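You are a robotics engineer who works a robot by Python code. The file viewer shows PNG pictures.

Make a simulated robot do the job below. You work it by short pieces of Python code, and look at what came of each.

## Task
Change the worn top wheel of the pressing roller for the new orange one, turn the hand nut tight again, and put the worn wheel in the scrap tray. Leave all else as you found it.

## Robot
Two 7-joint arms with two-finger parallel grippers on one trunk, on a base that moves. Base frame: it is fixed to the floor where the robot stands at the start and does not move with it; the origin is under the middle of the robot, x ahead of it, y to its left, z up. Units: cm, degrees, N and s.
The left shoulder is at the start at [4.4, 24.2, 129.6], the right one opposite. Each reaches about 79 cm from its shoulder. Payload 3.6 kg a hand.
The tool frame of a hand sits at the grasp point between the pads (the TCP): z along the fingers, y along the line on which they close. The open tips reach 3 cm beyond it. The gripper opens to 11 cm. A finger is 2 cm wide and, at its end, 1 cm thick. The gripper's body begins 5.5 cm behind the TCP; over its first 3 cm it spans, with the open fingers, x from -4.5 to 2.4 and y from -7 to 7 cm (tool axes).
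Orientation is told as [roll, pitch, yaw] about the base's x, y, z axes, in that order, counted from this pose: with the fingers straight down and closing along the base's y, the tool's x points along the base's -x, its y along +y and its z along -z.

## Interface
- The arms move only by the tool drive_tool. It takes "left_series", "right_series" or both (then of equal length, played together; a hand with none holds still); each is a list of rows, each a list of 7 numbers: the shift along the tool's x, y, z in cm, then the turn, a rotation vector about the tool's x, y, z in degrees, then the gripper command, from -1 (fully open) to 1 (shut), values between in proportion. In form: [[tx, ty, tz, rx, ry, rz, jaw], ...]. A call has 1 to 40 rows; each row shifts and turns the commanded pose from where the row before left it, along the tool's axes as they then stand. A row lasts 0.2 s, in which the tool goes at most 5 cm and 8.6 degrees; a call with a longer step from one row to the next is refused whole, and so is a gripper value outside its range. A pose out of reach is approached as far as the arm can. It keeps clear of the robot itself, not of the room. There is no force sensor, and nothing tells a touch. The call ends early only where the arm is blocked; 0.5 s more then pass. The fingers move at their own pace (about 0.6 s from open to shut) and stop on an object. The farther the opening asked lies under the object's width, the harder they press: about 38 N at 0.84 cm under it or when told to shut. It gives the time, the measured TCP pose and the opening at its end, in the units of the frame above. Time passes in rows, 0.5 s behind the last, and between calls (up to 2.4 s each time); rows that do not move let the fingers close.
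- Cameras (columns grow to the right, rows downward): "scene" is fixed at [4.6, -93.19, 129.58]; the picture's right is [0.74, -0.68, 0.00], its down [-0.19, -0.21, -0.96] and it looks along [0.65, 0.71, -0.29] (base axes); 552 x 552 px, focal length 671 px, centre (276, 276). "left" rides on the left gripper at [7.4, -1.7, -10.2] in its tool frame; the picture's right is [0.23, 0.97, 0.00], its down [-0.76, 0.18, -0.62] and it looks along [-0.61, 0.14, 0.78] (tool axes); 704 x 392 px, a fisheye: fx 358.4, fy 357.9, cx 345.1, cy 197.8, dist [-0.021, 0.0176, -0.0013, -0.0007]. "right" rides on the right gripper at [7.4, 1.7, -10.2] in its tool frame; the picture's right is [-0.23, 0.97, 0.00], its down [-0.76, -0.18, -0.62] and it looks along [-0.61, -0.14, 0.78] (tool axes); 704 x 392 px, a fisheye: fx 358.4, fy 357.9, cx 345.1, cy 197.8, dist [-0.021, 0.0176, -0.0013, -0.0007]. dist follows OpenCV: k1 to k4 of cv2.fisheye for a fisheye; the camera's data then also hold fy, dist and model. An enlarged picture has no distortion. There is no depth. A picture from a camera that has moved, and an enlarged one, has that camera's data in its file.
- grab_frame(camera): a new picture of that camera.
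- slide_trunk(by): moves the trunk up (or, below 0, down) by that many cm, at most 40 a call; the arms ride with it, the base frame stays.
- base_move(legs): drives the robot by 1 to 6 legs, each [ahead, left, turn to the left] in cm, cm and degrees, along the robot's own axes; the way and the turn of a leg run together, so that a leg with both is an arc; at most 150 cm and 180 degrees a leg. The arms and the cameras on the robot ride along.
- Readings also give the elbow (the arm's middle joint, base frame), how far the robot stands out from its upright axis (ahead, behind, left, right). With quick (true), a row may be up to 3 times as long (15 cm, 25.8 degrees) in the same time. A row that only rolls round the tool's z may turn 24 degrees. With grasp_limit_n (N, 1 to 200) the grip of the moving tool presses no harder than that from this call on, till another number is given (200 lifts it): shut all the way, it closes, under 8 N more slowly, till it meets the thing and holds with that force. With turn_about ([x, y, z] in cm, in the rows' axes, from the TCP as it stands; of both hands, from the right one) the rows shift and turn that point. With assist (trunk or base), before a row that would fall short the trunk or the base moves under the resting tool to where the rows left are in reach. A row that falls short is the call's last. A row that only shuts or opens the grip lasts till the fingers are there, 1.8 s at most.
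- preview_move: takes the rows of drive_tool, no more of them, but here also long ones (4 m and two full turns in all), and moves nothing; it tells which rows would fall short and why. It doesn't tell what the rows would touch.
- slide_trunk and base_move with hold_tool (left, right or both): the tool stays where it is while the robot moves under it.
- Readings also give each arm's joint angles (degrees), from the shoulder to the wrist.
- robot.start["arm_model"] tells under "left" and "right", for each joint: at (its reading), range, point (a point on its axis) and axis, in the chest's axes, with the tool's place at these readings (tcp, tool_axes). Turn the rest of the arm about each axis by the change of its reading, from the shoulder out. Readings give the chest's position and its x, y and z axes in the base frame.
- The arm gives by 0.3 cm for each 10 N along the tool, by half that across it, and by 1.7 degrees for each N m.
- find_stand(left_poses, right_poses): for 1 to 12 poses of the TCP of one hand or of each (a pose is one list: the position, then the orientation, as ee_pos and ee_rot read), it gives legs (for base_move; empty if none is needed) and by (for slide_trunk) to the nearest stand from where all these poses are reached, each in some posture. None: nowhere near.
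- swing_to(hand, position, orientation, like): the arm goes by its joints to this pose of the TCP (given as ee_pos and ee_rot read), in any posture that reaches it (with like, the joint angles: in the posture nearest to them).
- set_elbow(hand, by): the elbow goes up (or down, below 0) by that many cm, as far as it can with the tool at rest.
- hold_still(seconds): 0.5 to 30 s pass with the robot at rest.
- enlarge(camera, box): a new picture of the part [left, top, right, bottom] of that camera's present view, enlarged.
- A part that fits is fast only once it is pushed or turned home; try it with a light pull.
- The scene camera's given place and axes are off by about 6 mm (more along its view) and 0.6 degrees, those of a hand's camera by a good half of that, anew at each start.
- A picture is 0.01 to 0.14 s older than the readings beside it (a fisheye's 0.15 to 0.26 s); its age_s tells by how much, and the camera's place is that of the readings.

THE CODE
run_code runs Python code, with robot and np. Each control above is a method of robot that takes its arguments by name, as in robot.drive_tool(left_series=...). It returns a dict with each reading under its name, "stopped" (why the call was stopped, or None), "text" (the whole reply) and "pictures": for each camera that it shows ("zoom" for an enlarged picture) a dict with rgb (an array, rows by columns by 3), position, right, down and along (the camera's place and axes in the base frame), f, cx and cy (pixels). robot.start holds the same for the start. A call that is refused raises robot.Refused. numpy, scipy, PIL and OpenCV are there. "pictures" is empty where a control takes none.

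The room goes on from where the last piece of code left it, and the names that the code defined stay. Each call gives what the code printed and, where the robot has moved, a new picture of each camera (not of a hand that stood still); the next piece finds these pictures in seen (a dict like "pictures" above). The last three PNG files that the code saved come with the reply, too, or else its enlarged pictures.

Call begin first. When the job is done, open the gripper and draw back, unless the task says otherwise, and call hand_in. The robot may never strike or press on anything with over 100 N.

Request:
begin()

```text
The code runs in /workdir/runs/start0.
clock: 0.0
left_ee_pos: [48.43, 1.19, 129.43]
left_ee_rot: [0.0, -0.1, 0.0]
left_finger_gap: 10.99
left_joint angles: [118.9, 6.7, -93.2, 67.8, 155.8, -123.0, 104.9]
left_elbow: [32.77, 25.04, 142.8]
right_ee_pos: [31.24, -35.81, 129.47]
right_ee_rot: [0.1, 0.0, 0.3]
right_finger_gap: 10.99
right_joint angles: [11.6, 135.3, 4.6, 121.0, 163.9, -93.9, 52.8]
right_elbow: [4.49, -46.39, 152.06]
trunk travel left (down, up): [-41.1, 35.2]
robot x, y, heading: [0.08, 0.19, -0.2]
stands out: [53.9, 27.0, 31.5, 53.7]
chest position: [2.5, -0.08, 129.72]
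chest axes: [[0.9978, 0.0, -0.0669], [0.0, 1.0, 0.0002], [0.0669, -0.0002, 0.9978]]
at 0 s; pictures: scene, right, left
```

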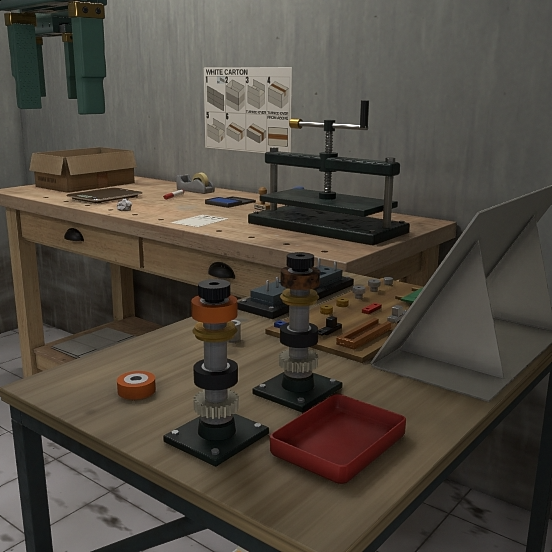

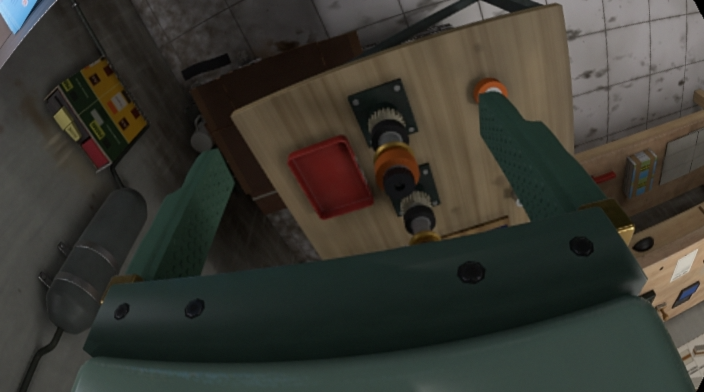

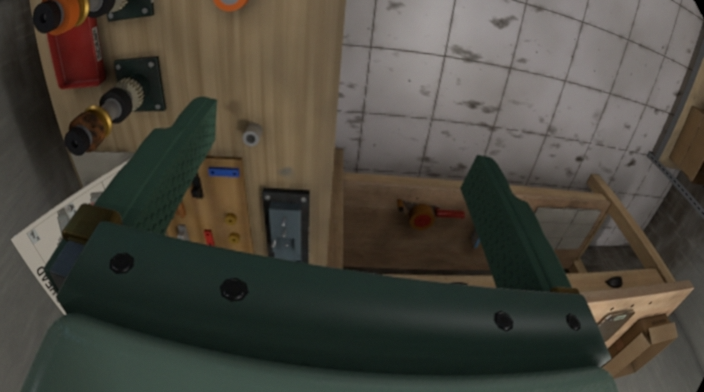

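```python
import json
print(robot.start.keys())
for k,v in robot.start.items():
    if k not in ('pictures','text'): print(k, v)
for c,p in robot.start['pictures'].items():
    print(c,{k:v for k,v in p.items() if k!='rgb'})
r=robot.enlarge(camera='scene',box=[140,230,380,470])
from PIL import Image
Image.fromarray(r['pictures']['zoom']['rgb']).save('a.png')
r=robot.enlarge(camera='scene',box=[240,230,360,350])
Image.fromarray(r['pictures']['zoom']['rgb']).save('b.png')
r=robot.enlarge(camera='scene',box=[160,265,280,385])
Image.fromarray(r['pictures']['zoom']['rgb']).save('c.png')
```

```text
dict_keys(['stopped', 'text', 'clock', 'left_ee_pos', 'left_ee_rot', 'left_finger_gap', 'left_joint angles', 'left_elbow', 'right_ee_pos', 'right_ee_rot', 'right_finger_gap', 'right_joint angles', 'right_elbow', 'trunk travel left (down, up)', 'robot x, y, heading', 'stands out', 'chest position', 'chest axes', 'pictures', 'arm_model'])
stopped None
clock 0.0
left_ee_pos [48.43, 1.19, 129.43]
left_ee_rot [0.0, -0.1, 0.0]
left_finger_gap 10.99
left_joint angles [118.9, 6.7, -93.2, 67.8, 155.8, -123.0, 104.9]
left_elbow [32.77, 25.04, 142.8]
right_ee_pos [31.24, -35.81, 129.47]
right_ee_rot [0.1, 0.0, 0.3]
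right_finger_gap 10.99
right_joint angles [11.6, 135.3, 4.6, 121.0, 163.9, -93.9, 52.8]
right_elbow [4.49, -46.39, 152.06]
trunk travel left (down, up) [-41.1, 35.2]
robot x, y, heading [0.08, 0.19, -0.2]
stands out [53.9, 27.0, 31.5, 53.7]
chest position [2.5, -0.08, 129.72]
chest axes [[0.9978, 0.0, -0.0669], [0.0, 1.0, 0.0002], [0.0669, -0.0002, 0.9978]]
arm_model {'left': {'at': [118.88, 6.72, -93.15, 67.78, 155.85, -122.99, 104.89], 'range': [[-66.0, 170.0], [-23.0, 147.0], [-147.0, 147.0], [2.0, 144.0], [-164.0, 164.0], [-164.0, 164.0], [-172.0, 172.0]], 'point': [[1.95, 17.39, 0.02], [1.95, 24.19, 0.02], [10.08, 25.29, 4.51], [29.45, 24.95, 15.02], [35.78, 18.31, 18.05], [44.56, 1.2, 21.76], [44.93, 1.2, 16.28]], 'axis': [[0.0, -1.0, 0.0002], [-0.4834, 0.0001, 0.8754], [-0.8694, -0.117, -0.48], [0.477, 0.0545, -0.8772], [-0.4481, 0.8737, -0.1894], [-0.8689, 0.2227, 0.4421], [-0.0679, 0.0005, 0.9977]], 'slides': [False, False, False, False, False, False, False], 'tcp': [45.85, 1.19, 2.81], 'tool_axes': [[-0.9977, -0.0001, -0.0679], [-0.0001, 1.0, -0.0005], [0.0679, -0.0005, -0.9977]]}, 'right': {'at': [11.59, 135.26, 4.57, 120.96, 163.86, -93.88, 52.76], 'range': [[-66.0, 170.0], [-23.0, 147.0], [-147.0, 147.0], [2.0, 144.0], [-164.0, 164.0], [-164.0, 164.0], [-172.0, 172.0]], 'point': [[1.95, -17.35, 0.03], [1.95, -24.15, 0.03], [0.61, -30.74, 6.54], [0.3, -45.94, 22.49], [9.7, -43.83, 23.33], [27.34, -35.79, 20.61], [27.72, -35.79, 15.12]], 'axis': [[0.0, -1.0, 0.0002], [-0.9795, 0.0, -0.2013], [-0.143, -0.7037, 0.6959], [-0.2192, 0.7082, 0.6711], [0.9012, 0.4105, -0.1388], [0.7231, -0.522, -0.4524], [0.0676, 0.0001, -0.9977]], 'slides': [False, False, False, False, False, False, False], 'tcp': [28.63, -35.79, 1.65], 'tool_axes': [[-0.9977, -0.0028, -0.0676], [-0.0028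, 1.0, -0.0001], [0.0676, 0.0001, -0.9977]]}}
scene {'position': array([  4.6 , -93.19, 129.58]), 'right': array([ 0.7371, -0.6758,  0.    ]), 'down': array([-0.1942, -0.2118, -0.9578]), 'along': array([ 0.6473,  0.706 , -0.2873]), 'f': 671.2, 'cx': 276.0, 'cy': 276.0, 'age_s': 0.047}
right {'position': array([ 23.85, -34.09, 139.58]), 'right': array([2.244e-01, 9.745e-01, 8.000e-04]), 'down': array([ 0.762 , -0.176 ,  0.6231]), 'along': array([ 0.6073, -0.1393, -0.7821]), 'f': 358.4, 'cx': 345.1, 'cy': 197.8, 'fy': 357.9, 'dist': array([-0.021 ,  0.0176, -0.0013, -0.0007]), 'model': 'fisheye', 'age_s': 0.206}
left {'position': array([ 41.03,  -0.65, 139.77]), 'right': array([-2.271e-01,  9.739e-01, -4.000e-04]), 'down': array([0.7611, 0.1777, 0.6237]), 'along': array([ 0.6076,  0.1413, -0.7816]), 'f': 358.4, 'cx': 345.1, 'cy': 197.8, 'fy': 357.9, 'dist': array([-0.021 ,  0.0176, -0.0013, -0.0007]), 'model': 'fisheye', 'age_s': 0.205}
at 0 s; pictures: a.png, b.png, c.png
```

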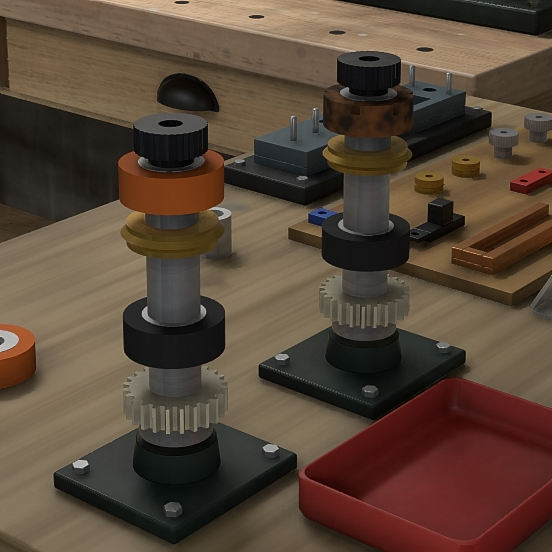

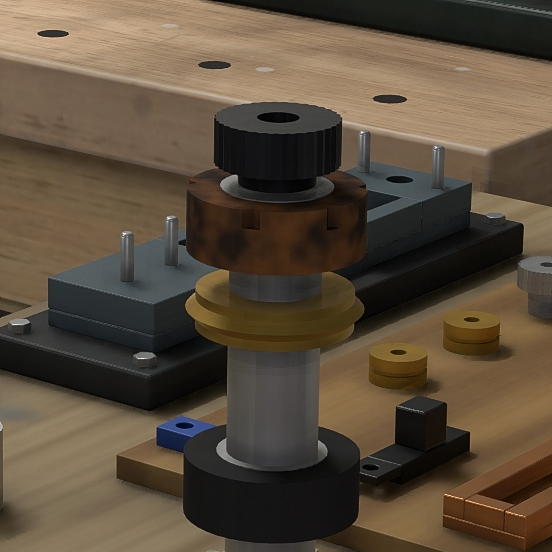

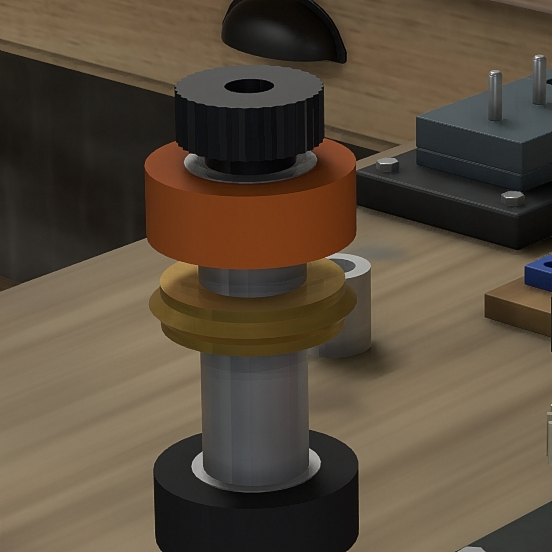

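```python
import cv2
from scipy.spatial.transform import Rotation as Rot
def ray(p,u,v):
    if p.get('model')=='fisheye':
        K=np.array([[p['f'],0,p['cx']],[0,p['fy'],p['cy']],[0,0,1]])
        x,y=cv2.fisheye.undistortPoints(np.array([[[u,v]]],float),K,np.array(p['dist']))[0,0]
    else:
        x=(u-p['cx'])/p['f'];y=(v-p['cy'])/p.get('fy',p['f'])
    d=x*np.array(p['right'])+y*np.array(p['down'])+np.array(p['along'])
    return np.array(p['position']),d/np.linalg.norm(d)
def proj(p,X):
    X=np.atleast_2d(X)-np.array(p['position'])
    c=np.stack([X@np.array(p['right']),X@np.array(p['down']),X@np.array(p['along'])],1)
    if p.get('model')=='fisheye':
        r=np.hypot(c[:,0],c[:,1]);th=np.arctan2(r,c[:,2]);k=p['dist']
        td=th*(1+k[0]*th**2+k[1]*th**4+k[2]*th**6+k[3]*th**8)
        return np.stack([p['f']*td*c[:,0]/r+p['cx'],p['fy']*td*c[:,1]/r+p['cy']],1)
    return np.stack([p['f']*c[:,0]/c[:,2]+p['cx'],p.get('fy',p['f'])*c[:,1]/c[:,2]+p['cy']],1)
def tri(rs):
    A=np.zeros((3,3));b=np.zeros(3)
    for o,d in rs:
        M=np.eye(3)-np.outer(d,d);A+=M;b+=M@o
    X=np.linalg.solve(A,b)
    return X,[np.linalg.norm(np.cross(X-o,d)) for o,d in rs]
def onz(p,u,v,z):
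    o,d=ray(p,u,v);return o+d*(z-o[2])/d[2]
def zoom(cam,box,name=None):
    p=robot.enlarge(camera=cam,box=box)['pictures']['zoom']
    if name: Image.fromarray(p['rgb']).save(name)
    return p
P0=robot.start['pictures']
S,L,R=P0['scene'],P0['left'],P0['right']
print('near nut',tri([ray(S,213.7,284),ray(R,399,185),ray(L,45,20)]))
print('far nut',tri([ray(S,300.4,255.5),ray(L,76,144)]))
print('new wheel',tri([ray(S,136,378.5),ray(R,491,90)]))
print('spacer',tri([ray(S,236,321),ray(L,252,138)]))
z1=zoom('scene',[90,340,182,432],'a.png')
z2=zoom('left',[0,0,260,300],'b.png')
z3=zoom('right',[270,50,530,260],'c.png')
print(z2['rgb'].shape,{k:v for k,v in z2.items() if k!='rgb'})
```

```text
near nut (array([ 49.43657945, -33.55429067, 106.32598182]), [np.float64(0.033324808532363616), np.float64(0.1863924093148209), np.float64(0.15436142168032452)])
far nut (array([ 66.13901072, -31.02819324, 106.32230195]), [np.float64(0.09771247595037189), np.float64(0.09771247595038407)])
new wheel (array([ 48.04346896, -15.78981687,  88.33196912]), [np.float64(0.5790718971705517), np.float64(0.579071897170543)])
spacer (array([71.8673961 , -9.38258648, 89.23485554]), [np.float64(0.29707863613056473), np.float64(0.2970786361305411)])
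(704, 704, 3) {'position': array([ 41.03,  -0.65, 139.77]), 'right': array([-2.271e-01,  9.739e-01, -4.000e-04]), 'down': array([0.7611, 0.1777, 0.6237]), 'along': array([ 0.6076,  0.1413, -0.7816]), 'f': 463.5, 'cx': 816.9, 'cy': 481.6, 'age_s': 0.205}
at 0 s; pictures: a.png, b.png, c.png
```

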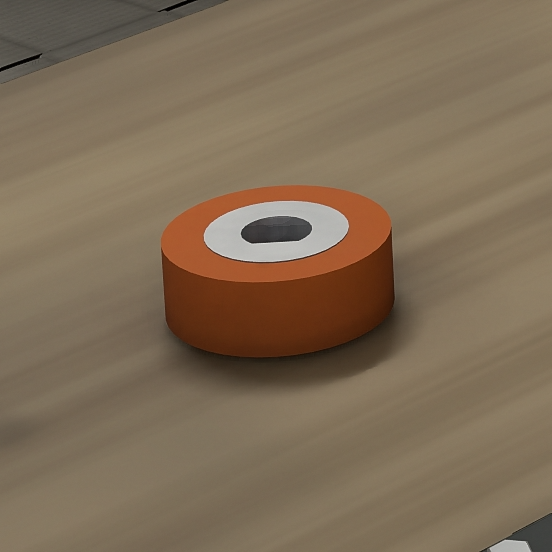

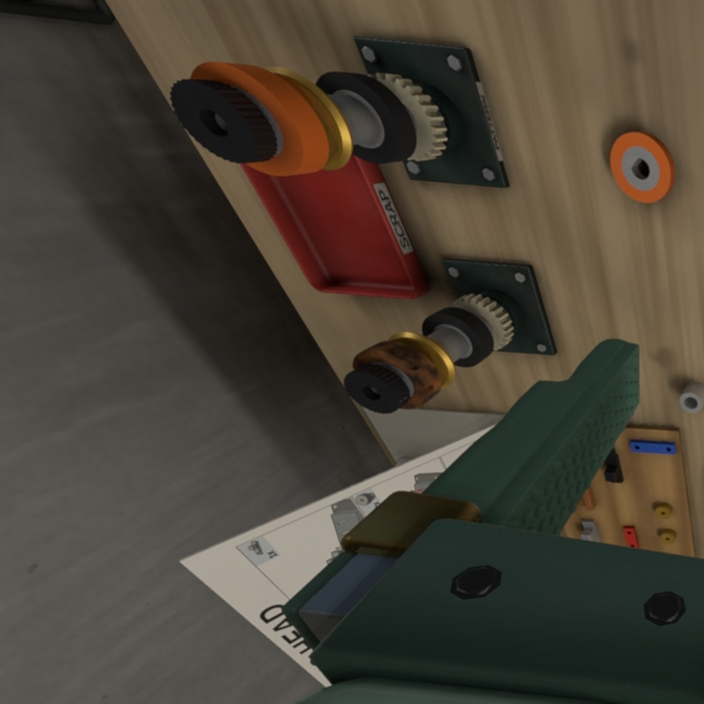

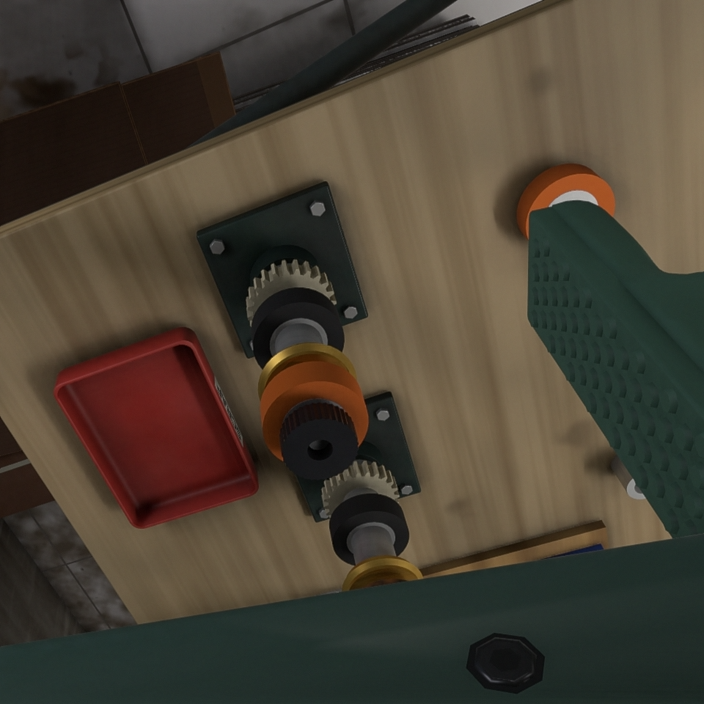

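```python
R0=np.diag([-1.,1,-1])
def Rm(rpy): return Rot.from_euler('xyz',rpy,degrees=True).as_matrix()@R0
def rpy_of(R): return Rot.from_matrix(R@R0).as_euler('xyz',degrees=True)
st=dict(robot.start)
jaw={'left':-1.,'right':-1.}
def upd(r):
    global st
    for k,v in r.items():
        if k not in('pictures',): st[k]=v
    if r.get('stopped'): print('STOPPED',r['stopped'])
    return r
def pose(h): return np.array(st[h+'_ee_pos'],float),Rm(st[h+'_ee_rot'])
def show(h): print(h,st[h+'_ee_pos'],st[h+'_ee_rot'],'gap',st[h+'_finger_gap'],'q',st[h+'_joint angles'],'elb',st[h+'_elbow'],'t',st['clock'])
def rows_to(p0,Ra,p1,Rb,j,step=3.,ang=7.,n=None):
    rv=Rot.from_matrix(Ra.T@Rb).as_rotvec(degrees=True)
    if n is None: n=max(1,int(np.ceil(max(np.linalg.norm(p1-p0)/step,np.linalg.norm(rv)/ang))))
    rows=[];Rc=Ra.copy();dR=Rot.from_rotvec(rv/n,degrees=True).as_matrix()
    for i in range(n):
        rows.append([*map(float,Rc.T@((p1-p0)/n)),*map(float,rv/n),float(j)]);Rc=Rc@dR
    return rows
def drive(h,rows,**kw):
    r=None
    for i in range(0,len(rows),40):
        r=upd(robot.drive_tool(**{h+'_series':rows[i:i+40]},**kw))
        if r.get('stopped'): break
    return r
def goto(h,p,rpy=None,j=None,step=3.,ang=7.,prev=False,**kw):
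    p0,Ra=pose(h)
    Rb=Ra if rpy is None else Rm(rpy)
    if j is not None and not prev: jaw[h]=j
    rows=rows_to(p0,Ra,np.array(p,float),Rb,jaw[h],step,ang)
    if prev:
        return robot.preview_move(**{h+'_series':rows})['text']
    r=drive(h,rows,**kw);show(h);return r
def jfor(gap): return 1-2*gap/11.
print(goto('left',[55,0,122],[-15,0,-75],prev=True))
```

```text
left hand would fall short: row 11 (row 11: the arm is stretched; short by 0.5 cm and 3.0 degrees; no clear posture reaches the last pose from here; it does with the base 10.0 cm ahead and 0.0 to the left; it does with the tool turned by [-7.0, -13.0, 3.0] degrees about the base axes; with assist the robot looks for a place from which the rows are in reach)
at 0 s; pictures: scene
```

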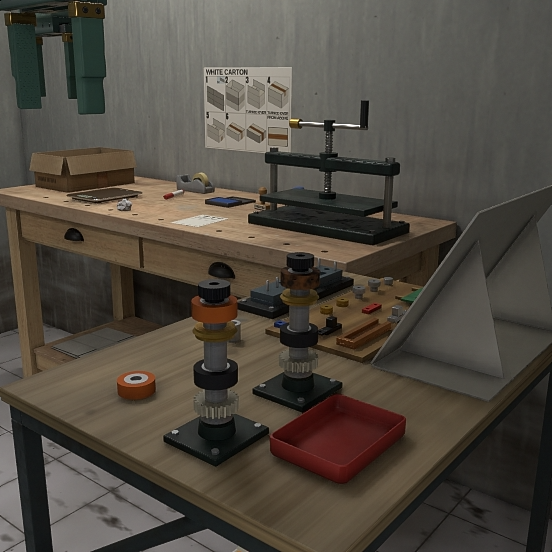

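```python
t=goto('left',[54,-4,120],[0,-35,-65],prev=True);print(t)
if 'short' not in t:
    r=goto('left',[54,-4,120],[0,-35,-65])
```

```text
every row is in reach
left [53.91, -4.09, 120.02] [-0.2, -35.1, -64.6] gap 10.99 q [84.3, 13.8, -64.8, 82.9, 104.4, -90.8, 26.8] elb [34.96, 29.1, 125.76] t 2.8
at 3 s; pictures: scene, left
```

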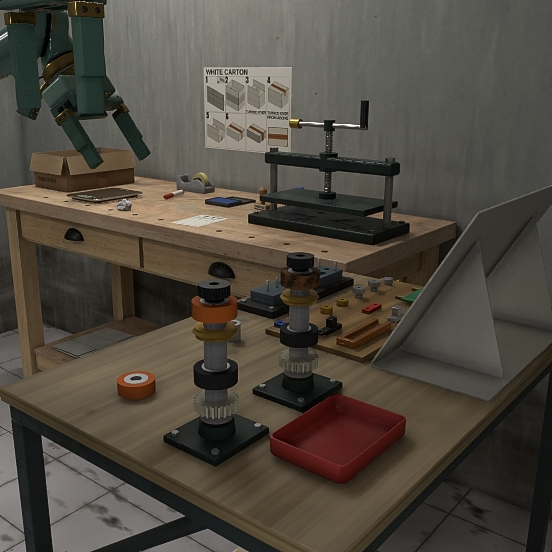

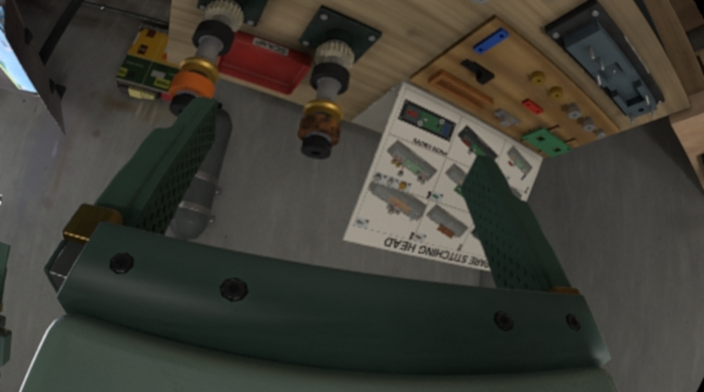

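```python
r=goto('left',[54,-8,118],[0,-12,-80])
L1=seen1=robot.grab_frame(camera='left')['pictures']['left']
print(proj(L1,[[49.4,-33.5,106],[49.4,-33.5,86],[66,-31,106],[66,-31,86]]))
```

```text
left [54.16, -8.04, 118.04] [-0.2, -11.9, -80.3] gap 10.99 q [93.9, -7.8, -72.0, 48.5, 120.4, -113.4, 12.6] elb [34.93, 16.92, 130.65] t 4.3
[[222.80207847 230.44002569]
 [259.6827294  117.70018652]
 [369.88112638 257.38877609]
 [370.25214308 140.77860853]]
at 4 s; pictures: scene, left
```

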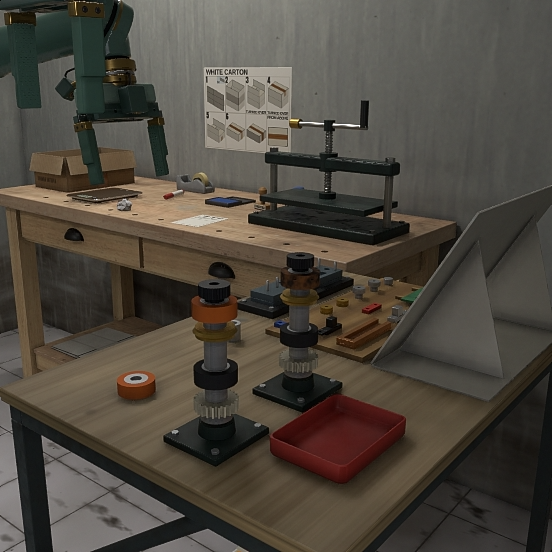

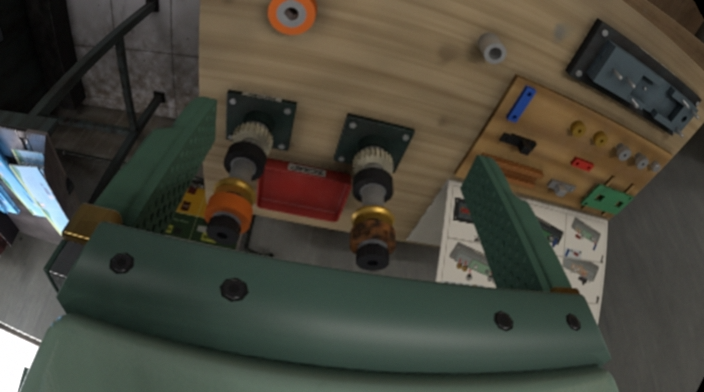

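```python
za=zoom('left',[200,70,320,190]);Image.fromarray(za['rgb'][::-1,::-1]).save('a.png')
zb=zoom('left',[295,105,465,275],'b.png')
zc=zoom('left',[260,0,330,70],'c.png')
```

```text
at 4 s; pictures: a.png, b.png, c.png
```

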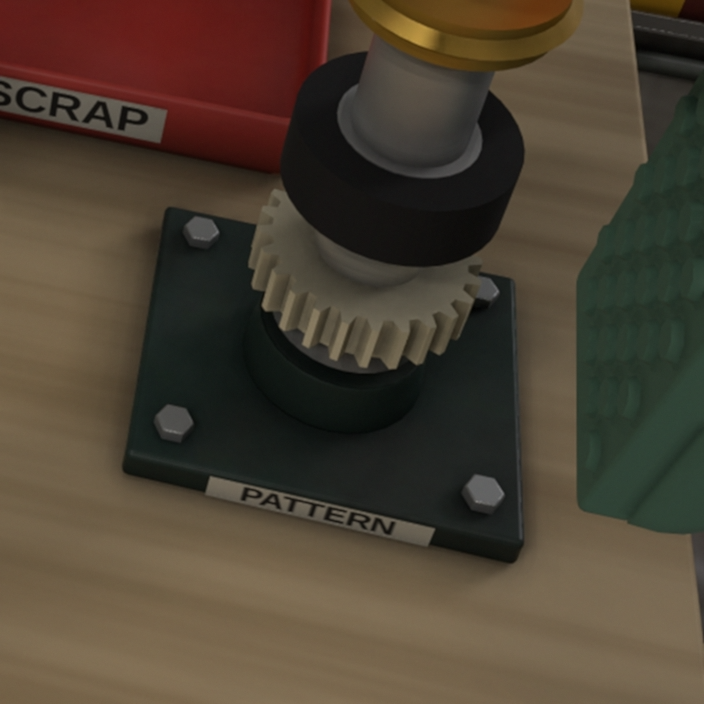

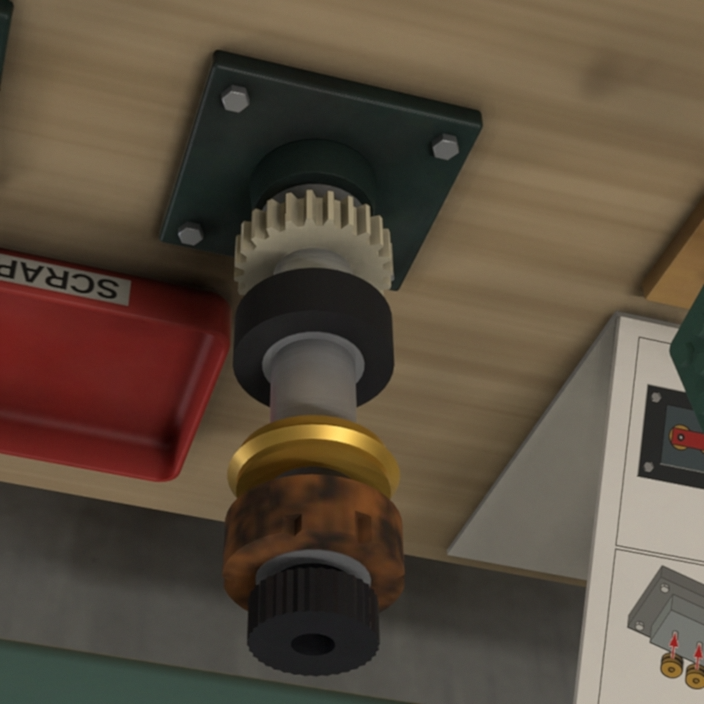

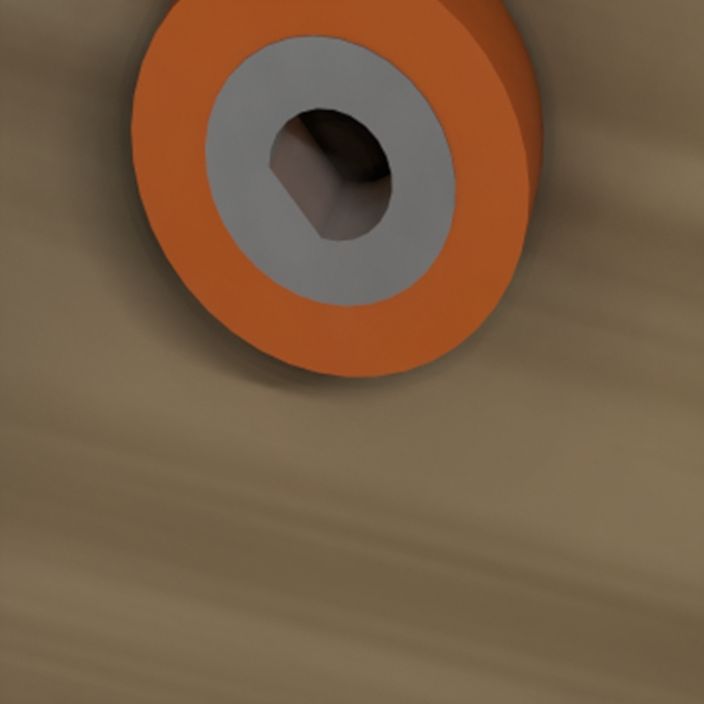

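```python
np.set_printoptions(precision=2,suppress=True,linewidth=150)
print('nut top',tri([ray(S,300.4,255.5),ray(L,76,144),ray(zb,313,644)]))
print('newwheel',tri([ray(z1,276.5,230.5),ray(z2,642,167),ray(zc,330,172)]))
print('corner',tri([ray(S,0,391),ray(R,563,5)]))
for uv in [(233,112),(563,5),(574,170),(320,258)]: print('table R',onz(R,*uv,86))
for uv in [(345,0),(335,265)]: print('table L',onz(L,*uv,86))
for uv in [(270,433),(337,393),(407,417),(342,468)]: print('tray',onz(S,*uv,88.5))
for uv in [(288,156),(345,135),(373,205),(321,220)]: print('tray',onz(R,*uv,88.5))
for uv in [(372,364),(471,213),(551,187)]: print('sign',ray(S,*uv))
print('sign top corner',tri([ray(S,477,211),ray(L,12,240)]))
poses=[[66,-31,105,0,0,y] for y in (-90,0,90)]+[[66,-31,118,0,0,0],[48,-16,87.5,0,0,0],[58,-45,90,0,0,0]]
print(robot.find_stand(right_poses=poses))
print(robot.find_stand(right_poses=poses,left_poses=[[66,-31,105,0,0,-60],[66,-31,115,0,0,-60],[48,-16,87.5,0,0,0]]))
```

```text
nut top (array([ 66.24, -31.03, 106.43]), [np.float64(0.23894555957141614), np.float64(0.05839221155224728), np.float64(0.28439547711306745)])
newwheel (array([ 48.84, -15.47,  88.17]), [np.float64(0.05781236500832542), np.float64(0.2471507650199222), np.float64(0.21392788123493026)])
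corner (array([34.96, -0.25, 85.33]), [np.float64(0.13448874967257518), np.float64(0.1344887496725731)])
table R [ 43.2  -57.86  86.  ]
table R [34.69 -0.63 86.  ]
table R [68.98  4.76 86.  ]
table R [ 81.   -52.98  86.  ]
table L [47.26  0.76 86.  ]
table L [102.58  11.3   86.  ]
tray [ 52.42 -39.97  88.5 ]
tray [ 66.13 -38.24  88.5 ]
tray [ 67.7  -48.65  88.5 ]
tray [ 53.21 -50.82  88.5 ]
tray [ 52.54 -50.55  88.5 ]
tray [ 50.86 -40.29  88.5 ]
tray [ 66.35 -38.53  88.5 ]
tray [ 67.8  -48.93  88.5 ]
sign (array([  4.6 , -93.19, 129.58]), array([ 0.71,  0.57, -0.41]))
sign (array([  4.6 , -93.19, 129.58]), array([ 0.84,  0.51, -0.19]))
sign (array([  4.6 , -93.19, 129.58]), array([ 0.9 ,  0.42, -0.15]))
sign top corner (array([ 82.98, -46.97, 112.61]), [np.float64(0.2309336205220258), np.float64(0.23093362052199626)])
{'stopped': None, 'text': 'legs: [[7.5, -7.5, 0.0], [0.0, 0.0, 15.0]]\nby: 0.0', 'legs': [[7.5, -7.5, 0.0], [0.0, 0.0, 15.0]], 'by': 0.0, 'pictures': {}}
{'stopped': None, 'text': 'legs: [[22.5, -37.5, 0.0], [0.0, 0.0, 15.0]]\nby: -10.0', 'legs': [[22.5, -37.5, 0.0], [0.0, 0.0, 15.0]], 'by': -10.0, 'pictures': {}}
at 4 s; pictures: scene
```

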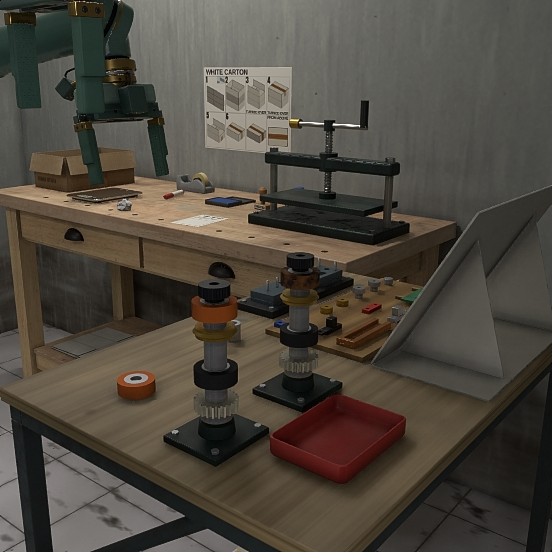

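```python
t=goto('right',[28,-35,129.5],[0,45,0],prev=True);print(t)
if 'short' not in t:
    r=goto('right',[28,-35,129.5],[0,45,0])
print(st['stands out'])
```

```text
right hand would fall short: row 1, 2, 3, 4, 5, 6, 7 (row 1: joint 5 at its end (1 is at the shoulder); short by 0.4 cm and 5.0 degrees; another posture of the arm reaches the last pose; with assist the robot looks for a place from which the rows are in reach)
[61.2, 27.0, 30.2, 53.6]
at 4 s; pictures: scene
```

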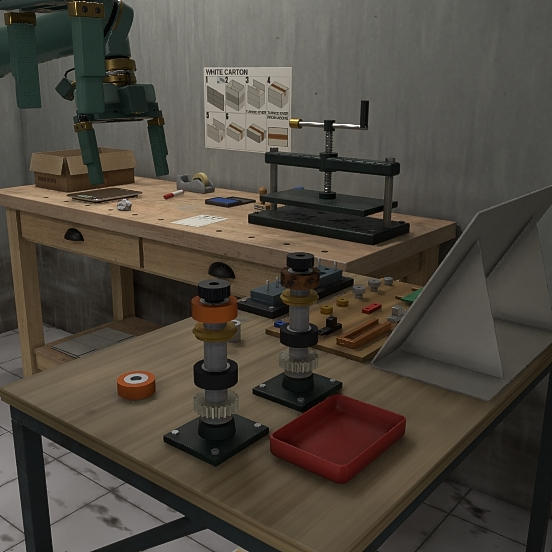

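```python
t=goto('left',[42,2,120],[0,0,-165],prev=True);print(t)
if 'short' not in t:
    r=goto('left',[42,2,120],[0,0,-165])
AM=robot.start['arm_model']
def fk(h,q,chest=None):
    m=AM[h];T=np.eye(4);pts=[]
    for i in range(7):
        a=np.array(m['axis'][i]);a=a/np.linalg.norm(a);p=np.array(m['point'][i])
        pts.append(T[:3,:3]@p+T[:3,3])
        Ri=Rot.from_rotvec(a*np.radians(q[i]-m['at'][i])).as_matrix()
        Ti=np.eye(4);Ti[:3,:3]=Ri;Ti[:3,3]=p-Ri@p
        T=T@Ti
    pos=T[:3,:3]@np.array(m['tcp'])+T[:3,3];Rt=T[:3,:3]@np.array(m['tool_axes']).T
    cp,ca=chest if chest else (np.array(st['chest position']),np.array(st['chest axes']).T)
    return cp+ca@pos,ca@Rt,[cp+ca@x for x in pts]
p,Rt,pts=fk('left',st['left_joint angles']);print(p,rpy_of(Rt),pts[3])
```

```text
every row is in reach
left [42.0, 2.03, 119.86] [-0.1, 0.3, -165.1] gap 10.99 q [92.3, 13.5, -71.2, 96.3, 143.5, -139.2, -29.2] elb [35.29, 28.78, 129.73] t 7.4
[ 41.95   2.02 119.89] [   0.04    0.4  -165.08] [ 35.43  28.7  129.73]
at 7 s; pictures: scene, left
```

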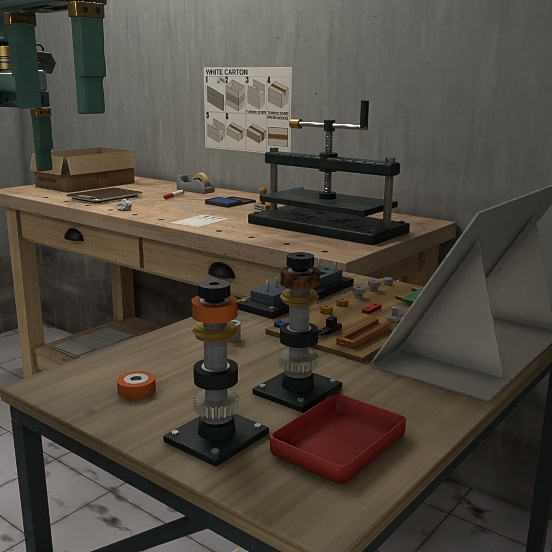

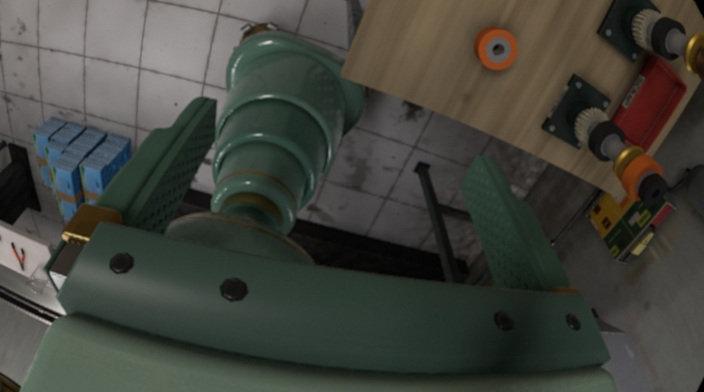

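```python
Lb=seen['left']
for uv in [(258,24),(290,38),(340,58),(362,100),(232,55),(352,20)]:
    print(uv,onz(Lb,*uv,0),onz(Lb,*uv,10),onz(Lb,*uv,20),onz(Lb,*uv,30))
zoom('left',[200,0,400,200],'a.png')
from scipy.optimize import least_squares
def ik(h,p,Rb,q0,chest=None,w=0.002):
    lo,hi=np.array(AM[h]['range']).T
    def f(q):
        pp,Rt,_=fk(h,q,chest)
        return np.r_[pp-p,0.3*Rot.from_matrix(Rt@Rb.T).as_rotvec(degrees=True),w*(q-q0)]
    s=least_squares(f,np.clip(q0,lo+3.1,hi-3.1),bounds=(lo+3,hi-3))
    return s.x,np.linalg.norm(s.fun[:6])
def chest_at(x,y,hd,dz=0):
    Rz=Rot.from_euler('z',hd,degrees=True).as_matrix()
    return np.array([x,y,dz])+Rz@np.array([2.5,0,129.72]),Rz@np.array(robot.start['chest axes']).T
ch=chest_at(5,-10,18)
rng=np.random.default_rng(0)
lo,hi=np.array(AM['right']['range']).T
for i in range(25):
    q,e=ik('right',np.array([66.2,-31,105.]),Rm([0,0,0]),rng.uniform(lo,hi),ch)
    if e<0.1: print(q.round(0),fk('right',q,ch)[2][3],min((q-lo).min(),(hi-q).min()).round())
```

```text
(258, 24) [14.19 22.59  0.  ] [16.83 21.29 10.  ] [19.46 19.98 20.  ] [22.1  18.67 30.  ]
(290, 38) [14.17  9.54  0.  ] [16.81  9.23 10.  ] [19.45  8.92 20.  ] [22.08  8.61 30.  ]
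(340, 58) [ 15.41 -10.38   0.  ] [17.95 -9.16 10.  ] [20.5  -7.94 20.  ] [23.04 -6.71 30.  ]
(362, 100) [  4.21 -25.97   0.  ] [  7.61 -23.55  10.  ] [ 11.02 -21.13  20.  ] [ 14.42 -18.71  30.  ]
(232, 55) [-1.1  27.17  0.  ] [ 2.71 25.51 10.  ] [ 6.52 23.85 20.  ] [10.33 22.19 30.  ]
(352, 20) [30.4  -7.27  0.  ] [31.79 -6.29 10.  ] [33.18 -5.31 20.  ] [34.57 -4.32 30.  ]
[ 49.  33. -15.  80. 148. 161. 134.] [ 41.43 -40.93 112.79] 3.0
[ 119.   -5.  144.   80. -118.  -60.  -12.] [ 44.34 -21.67 140.54] 3.0
[108. -15. 124.  80. -90. -75. -17.] [ 43.74 -17.01 135.75] 8.0
[  86.   55.  -89.   80. -125.  102. -169.] [ 43.12 -48.23 126.98] 3.0
[  86.   55.  -89.   80. -125.  102. -169.] [ 43.13 -48.22 127.03] 3.0
[ 108.   52. -123.   80. -101.   83. -163.] [ 43.82 -46.86 133.24] 9.0
[ 119.   45. -144.   80.  -82.   71. -162.] [ 44.25 -44.42 137.25] 3.0
[  75.   54.  -71.   80.  115. -111.   78.] [ 42.77 -48.01 123.91] 49.0
[ 114.   48. -134.   80.  -92.   76. -162.] [ 44.04 -45.78 135.35] 10.0
[118.  -6. 142.  80.  32.  61. 134.] [ 44.3  -21.19 140.2 ] 5.0
[ 57.  -7.  39.  80.  69. 161.  84.] [ 41.2  -21.67 112.79] 3.0
[  49.   33.  -15.   80.  111. -161.   97.] [ 41.43 -40.93 112.79] 3.0
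[  66.  -15.   56.   80.   -4. -139.   20.] [ 41.57 -17.73 116.54] 8.0
[ 57.  -7.  39.  80.  69. 161.  84.] [ 41.2  -21.67 112.79] 3.0
[-63. 134.  39.  80. 135. -73.  58.] [ 44.17 -44.94 136.6 ] 3.0
at 7 s; pictures: a.png
```

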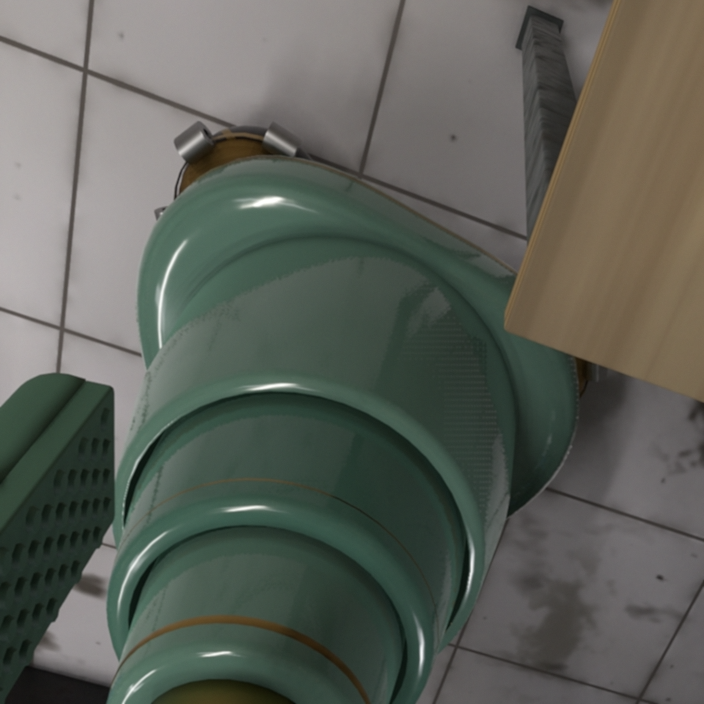

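```python
r=goto('left',[42,8,122],[0,0,-80])
r=upd(robot.base_move(legs=[[7.5,-12.5,0],[0,0,15]]));print(r['text'])
q,e=ik('right',np.array([64,-31,120.]),Rm([0,0,0]),np.array([75,54,-71,80,115,-111,78.]));print(q,e)
```

```text
left [41.88, 8.07, 121.95] [-0.2, -0.1, -79.8] gap 10.99 q [110.8, 26.2, -89.9, 102.0, 144.9, -115.3, 35.0] elb [32.41, 35.37, 137.96] t 10.5
clock: 13.0
left_ee_pos: [45.91, 6.11, 121.94]
left_ee_rot: [-0.1, 0.0, -64.8]
left_finger_gap: 10.99
left_joint angles: [110.8, 26.1, -89.9, 102.0, 144.9, -115.3, 35.0]
left_elbow: [29.86, 30.12, 137.85]
right_ee_pos: [46.79, -39.14, 129.53]
right_ee_rot: [0.0, 0.0, 15.3]
right_finger_gap: 10.99
right_joint angles: [11.7, 135.4, 4.6, 120.8, 164.2, -94.2, 52.7]
right_elbow: [23.97, -55.26, 152.16]
trunk travel left (down, up): [-40.9, 35.4]
robot x, y, heading: [7.77, -12.61, 15.0]
stands out: [48.9, 31.9, 40.9, 53.6]
chest position: [9.93, -11.98, 129.58]
chest axes: [[0.9631, 0.2604, -0.0675], [-0.2609, 0.9654, 0.0003], [0.0652, 0.0173, 0.9977]]
[  99.98   52.23  -81.56   88.67  140.48 -129.91   99.19] 0.0011625642632083044
at 13 s; pictures: scene, right, left
```

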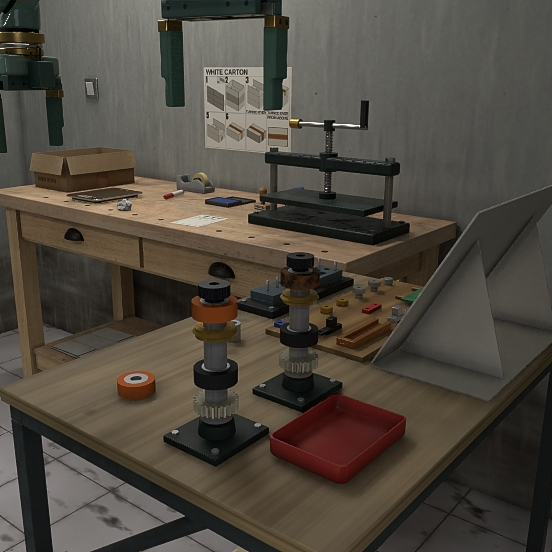

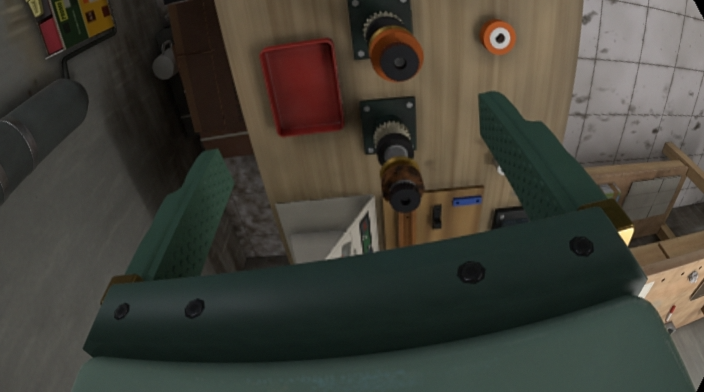

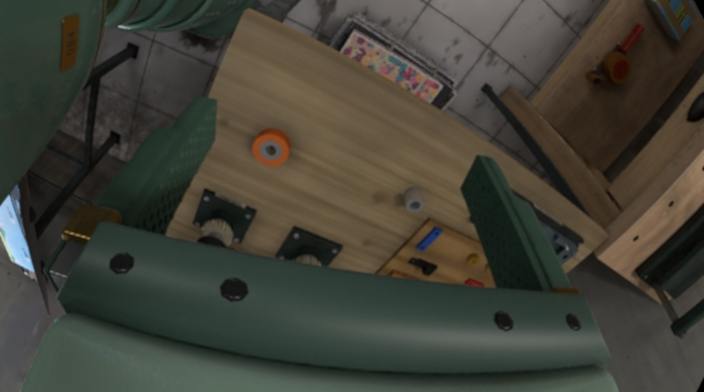

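```python
Ra=seen['right']
r=upd(robot.swing_to(hand='right',position=[64,-31,122],orientation=[0,0,0],like=[95,58,-75,88,135,-128,95]));show('right');print(st['chest position'])
```

```text
right [63.98, -31.02, 121.99] [0.0, 0.0, -0.2] gap 10.99 q [100.5, 51.7, -80.0, 87.7, 143.0, -133.3, 101.5] elb [45.01, -51.26, 133.22] t 16.9
[9.91, -11.89, 130.42]
at 17 s; pictures: scene, right
```

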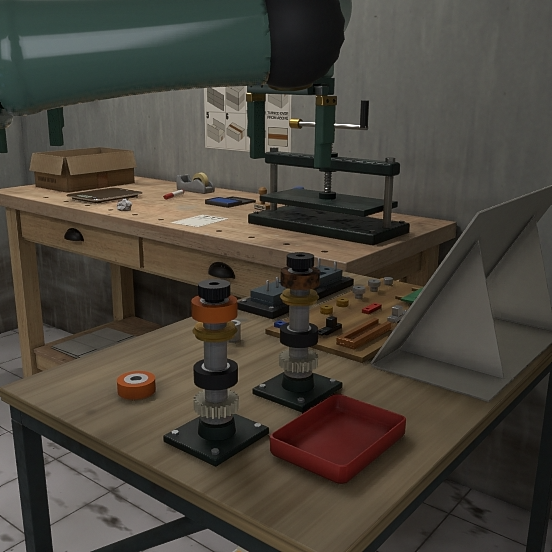

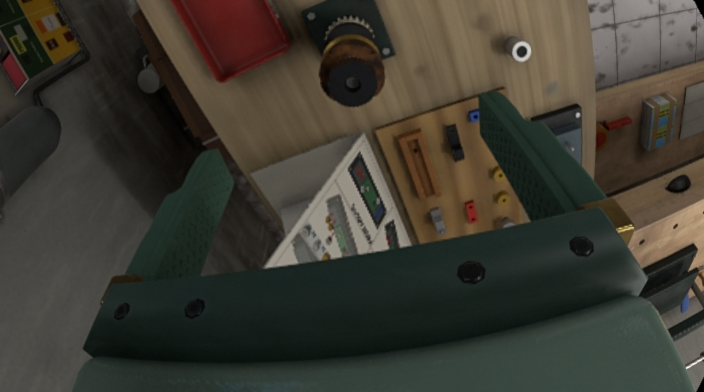

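```python
def zat(cam,X,half,name=None,p=None):
    if p is None: p=robot.grab_frame(camera=cam)['pictures'][cam]
    u,v=proj(p,X)[0];W,H=(552,552) if cam=='scene' else (704,392)
    u=min(max(u,half),W-half);v=min(max(v,half),H-half)
    z=zoom(cam,[int(round(u-half)),int(round(v-half)),int(round(u+half)),int(round(v+half))],name)
    if cam!='scene': z['tcp']=pose(cam)
    return z
N=np.array([66.24,-31.03,106.4])
cal=[]
cal.append(zat('right',N,60))
r=goto('right',[66.2,-31,112],[0,0,0])
cal.append(zat('right',N,70,'a.png'))
print(goto('right',[66.2,-31,112],[0,0,90],prev=True))
r=goto('right',[66.2,-31,112],[0,0,90])
cal.append(zat('right',N,70,'b.png'))
print(goto('right',[66.2,-31,112],[0,0,179],prev=True))
r=goto('right',[66.2,-31,112],[0,0,179])
cal.append(zat('right',N,70,'c.png'))
```

```text
right [66.2, -31.1, 111.98] [0.1, 0.2, 0.2] gap 10.99 q [85.5, 50.5, -76.0, 84.6, 125.2, -120.1, 88.9] elb [45.14, -50.76, 127.69] t 18.2
every row is in reach
right [66.31, -30.88, 112.0] [-0.2, 0.1, 89.9] gap 10.99 q [75.3, 47.6, -59.8, 84.9, 124.1, -132.4, 5.9] elb [45.16, -49.81, 124.38] t 22.0
every row is in reach
right [66.08, -31.01, 111.97] [0.2, -0.2, 179.1] gap 10.99 q [68.7, 44.2, -48.3, 84.8, 126.0, -144.0, -76.8] elb [44.7, -48.5, 121.93] t 25.6
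at 26 s; pictures: scene, right, a.png, b.png, c.png
```

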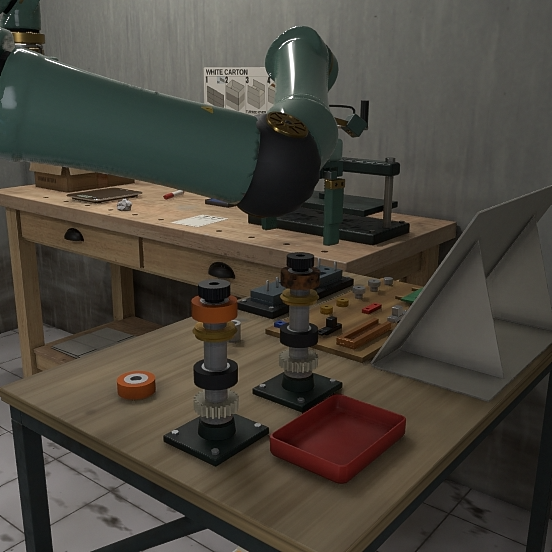

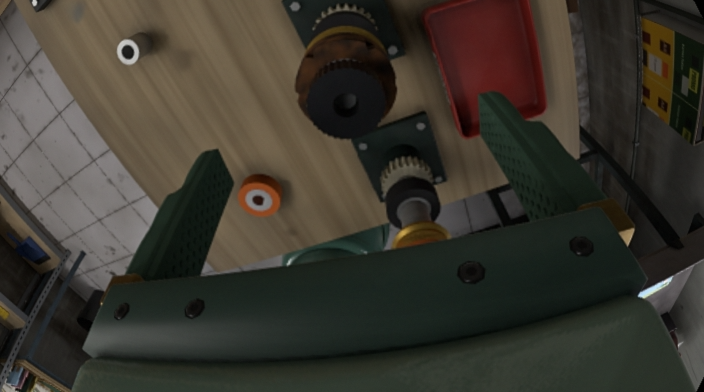

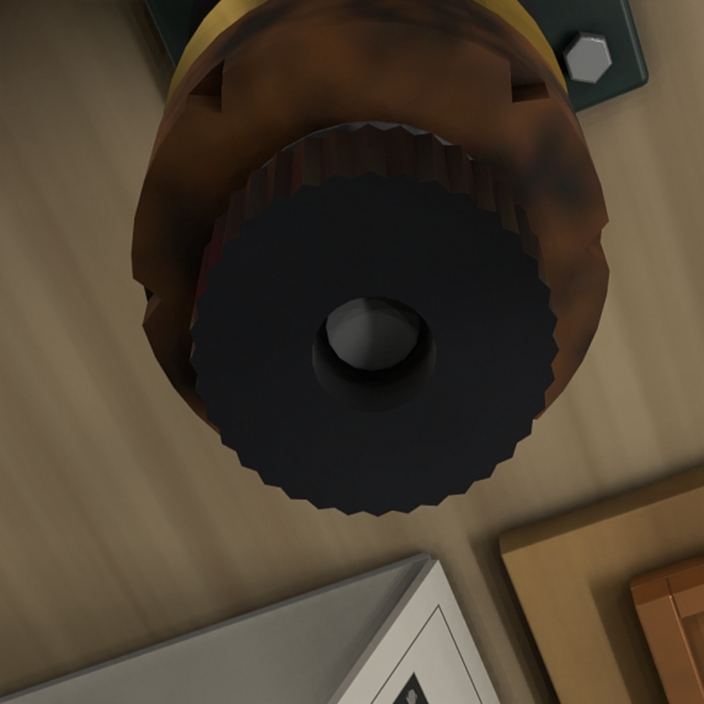

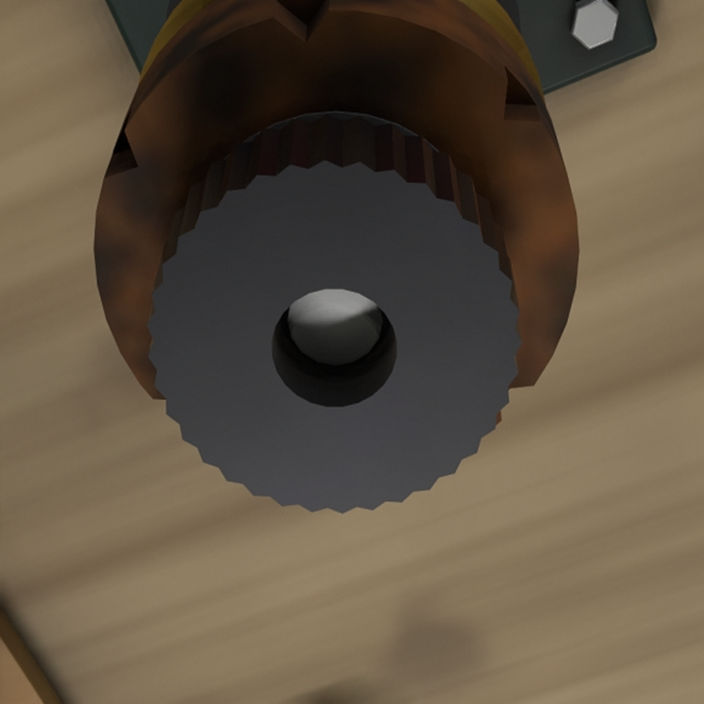

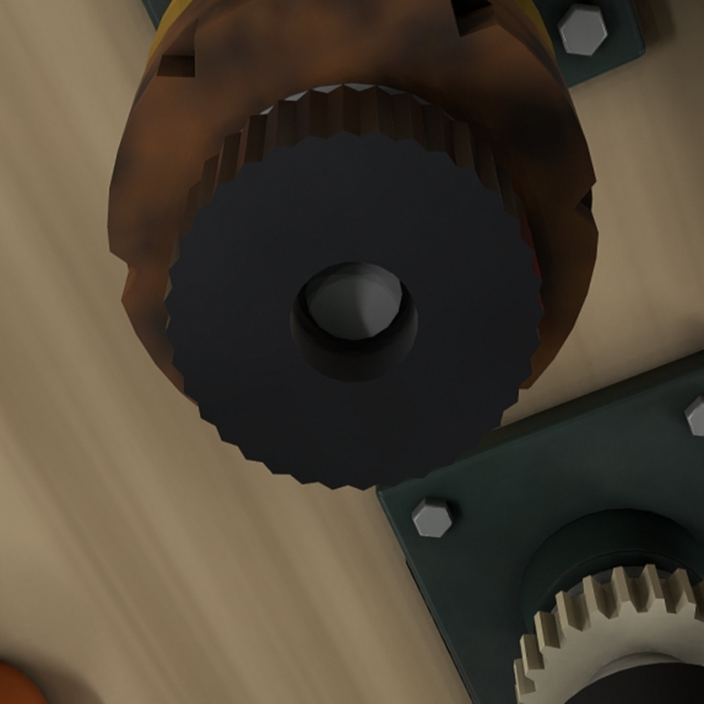

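```python
from scipy.ndimage import map_coordinates, gaussian_filter
r=goto('right',[66.2,-31,120],[0,0,179]); cal.append(zat('right',N,60))
r=goto('right',[66.2,-31,120],[0,0,90]); cal.append(zat('right',N,60))
r=goto('right',[66.2,-31,110.3],[0,0,45]); cal.append(zat('right',N,70))
r=goto('right',[66.2,-31,110.3],[0,0,-45]); cal.append(zat('right',N,70))
def circ(C,r,n=72,a0=0,a1=360):
    a=np.radians(np.linspace(a0,a1,n,endpoint=False));return np.array(C)+r*np.stack([np.cos(a),np.sin(a),0*a],1)
def mosaic(ims,name,cols=3,size=352):
    rows=(len(ims)+cols-1)//cols;M=np.zeros((rows*size,cols*size,3),np.uint8)
    for i,im in enumerate(ims): M[i//cols*size:(i//cols+1)*size,i%cols*size:(i%cols+1)*size]=cv2.resize(im,(size,size),interpolation=cv2.INTER_AREA)
    Image.fromarray(M).save(name)
def bright(im,g=0.6): return (255*(im/255.)**g).astype(np.uint8)
mosaic([bright(c['rgb']) for c in cal],'a.png',4)
print([ (c['f'],c['cx'],c['cy']) for c in cal])
```

```text
right [66.08, -30.85, 119.92] [-0.2, 0.3, 179.0] gap 10.99 q [87.9, 47.6, -64.7, 82.7, 138.6, -142.1, -75.3] elb [45.52, -49.34, 129.47] t 26.6
right [66.29, -31.07, 120.21] [0.3, -0.2, 89.6] gap 10.99 q [101.8, 49.6, -86.3, 81.5, 138.2, -125.3, 2.0] elb [45.25, -50.0, 133.88] t 29.6
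right [66.3, -31.06, 110.12] [-0.1, 0.3, 45.2] gap 10.99 q [94.2, 50.9, -92.9, 84.4, 124.3, -106.5, 37.2] elb [44.88, -50.98, 130.43] t 31.3
right [66.28, -31.08, 110.37] [0.1, -0.1, -45.2] gap 10.99 q [102.9, 50.1, -105.9, 84.8, 126.7, -98.3, 123.7] elb [44.86, -50.58, 133.03] t 34.3
[(1836.6, 323.6, 966.4), (1651.8, 342.3, 748.9), (1646.6, 352.2, 762.8), (1648.2, 347.5, 758.4), (1752.8, 329.9, 1060.2), (1762.6, 352.7, 1057.4), (1690.7, 331.5, 664.6), (1688.9, 347.0, 668.8)]
at 34 s; pictures: scene, right, a.png
```

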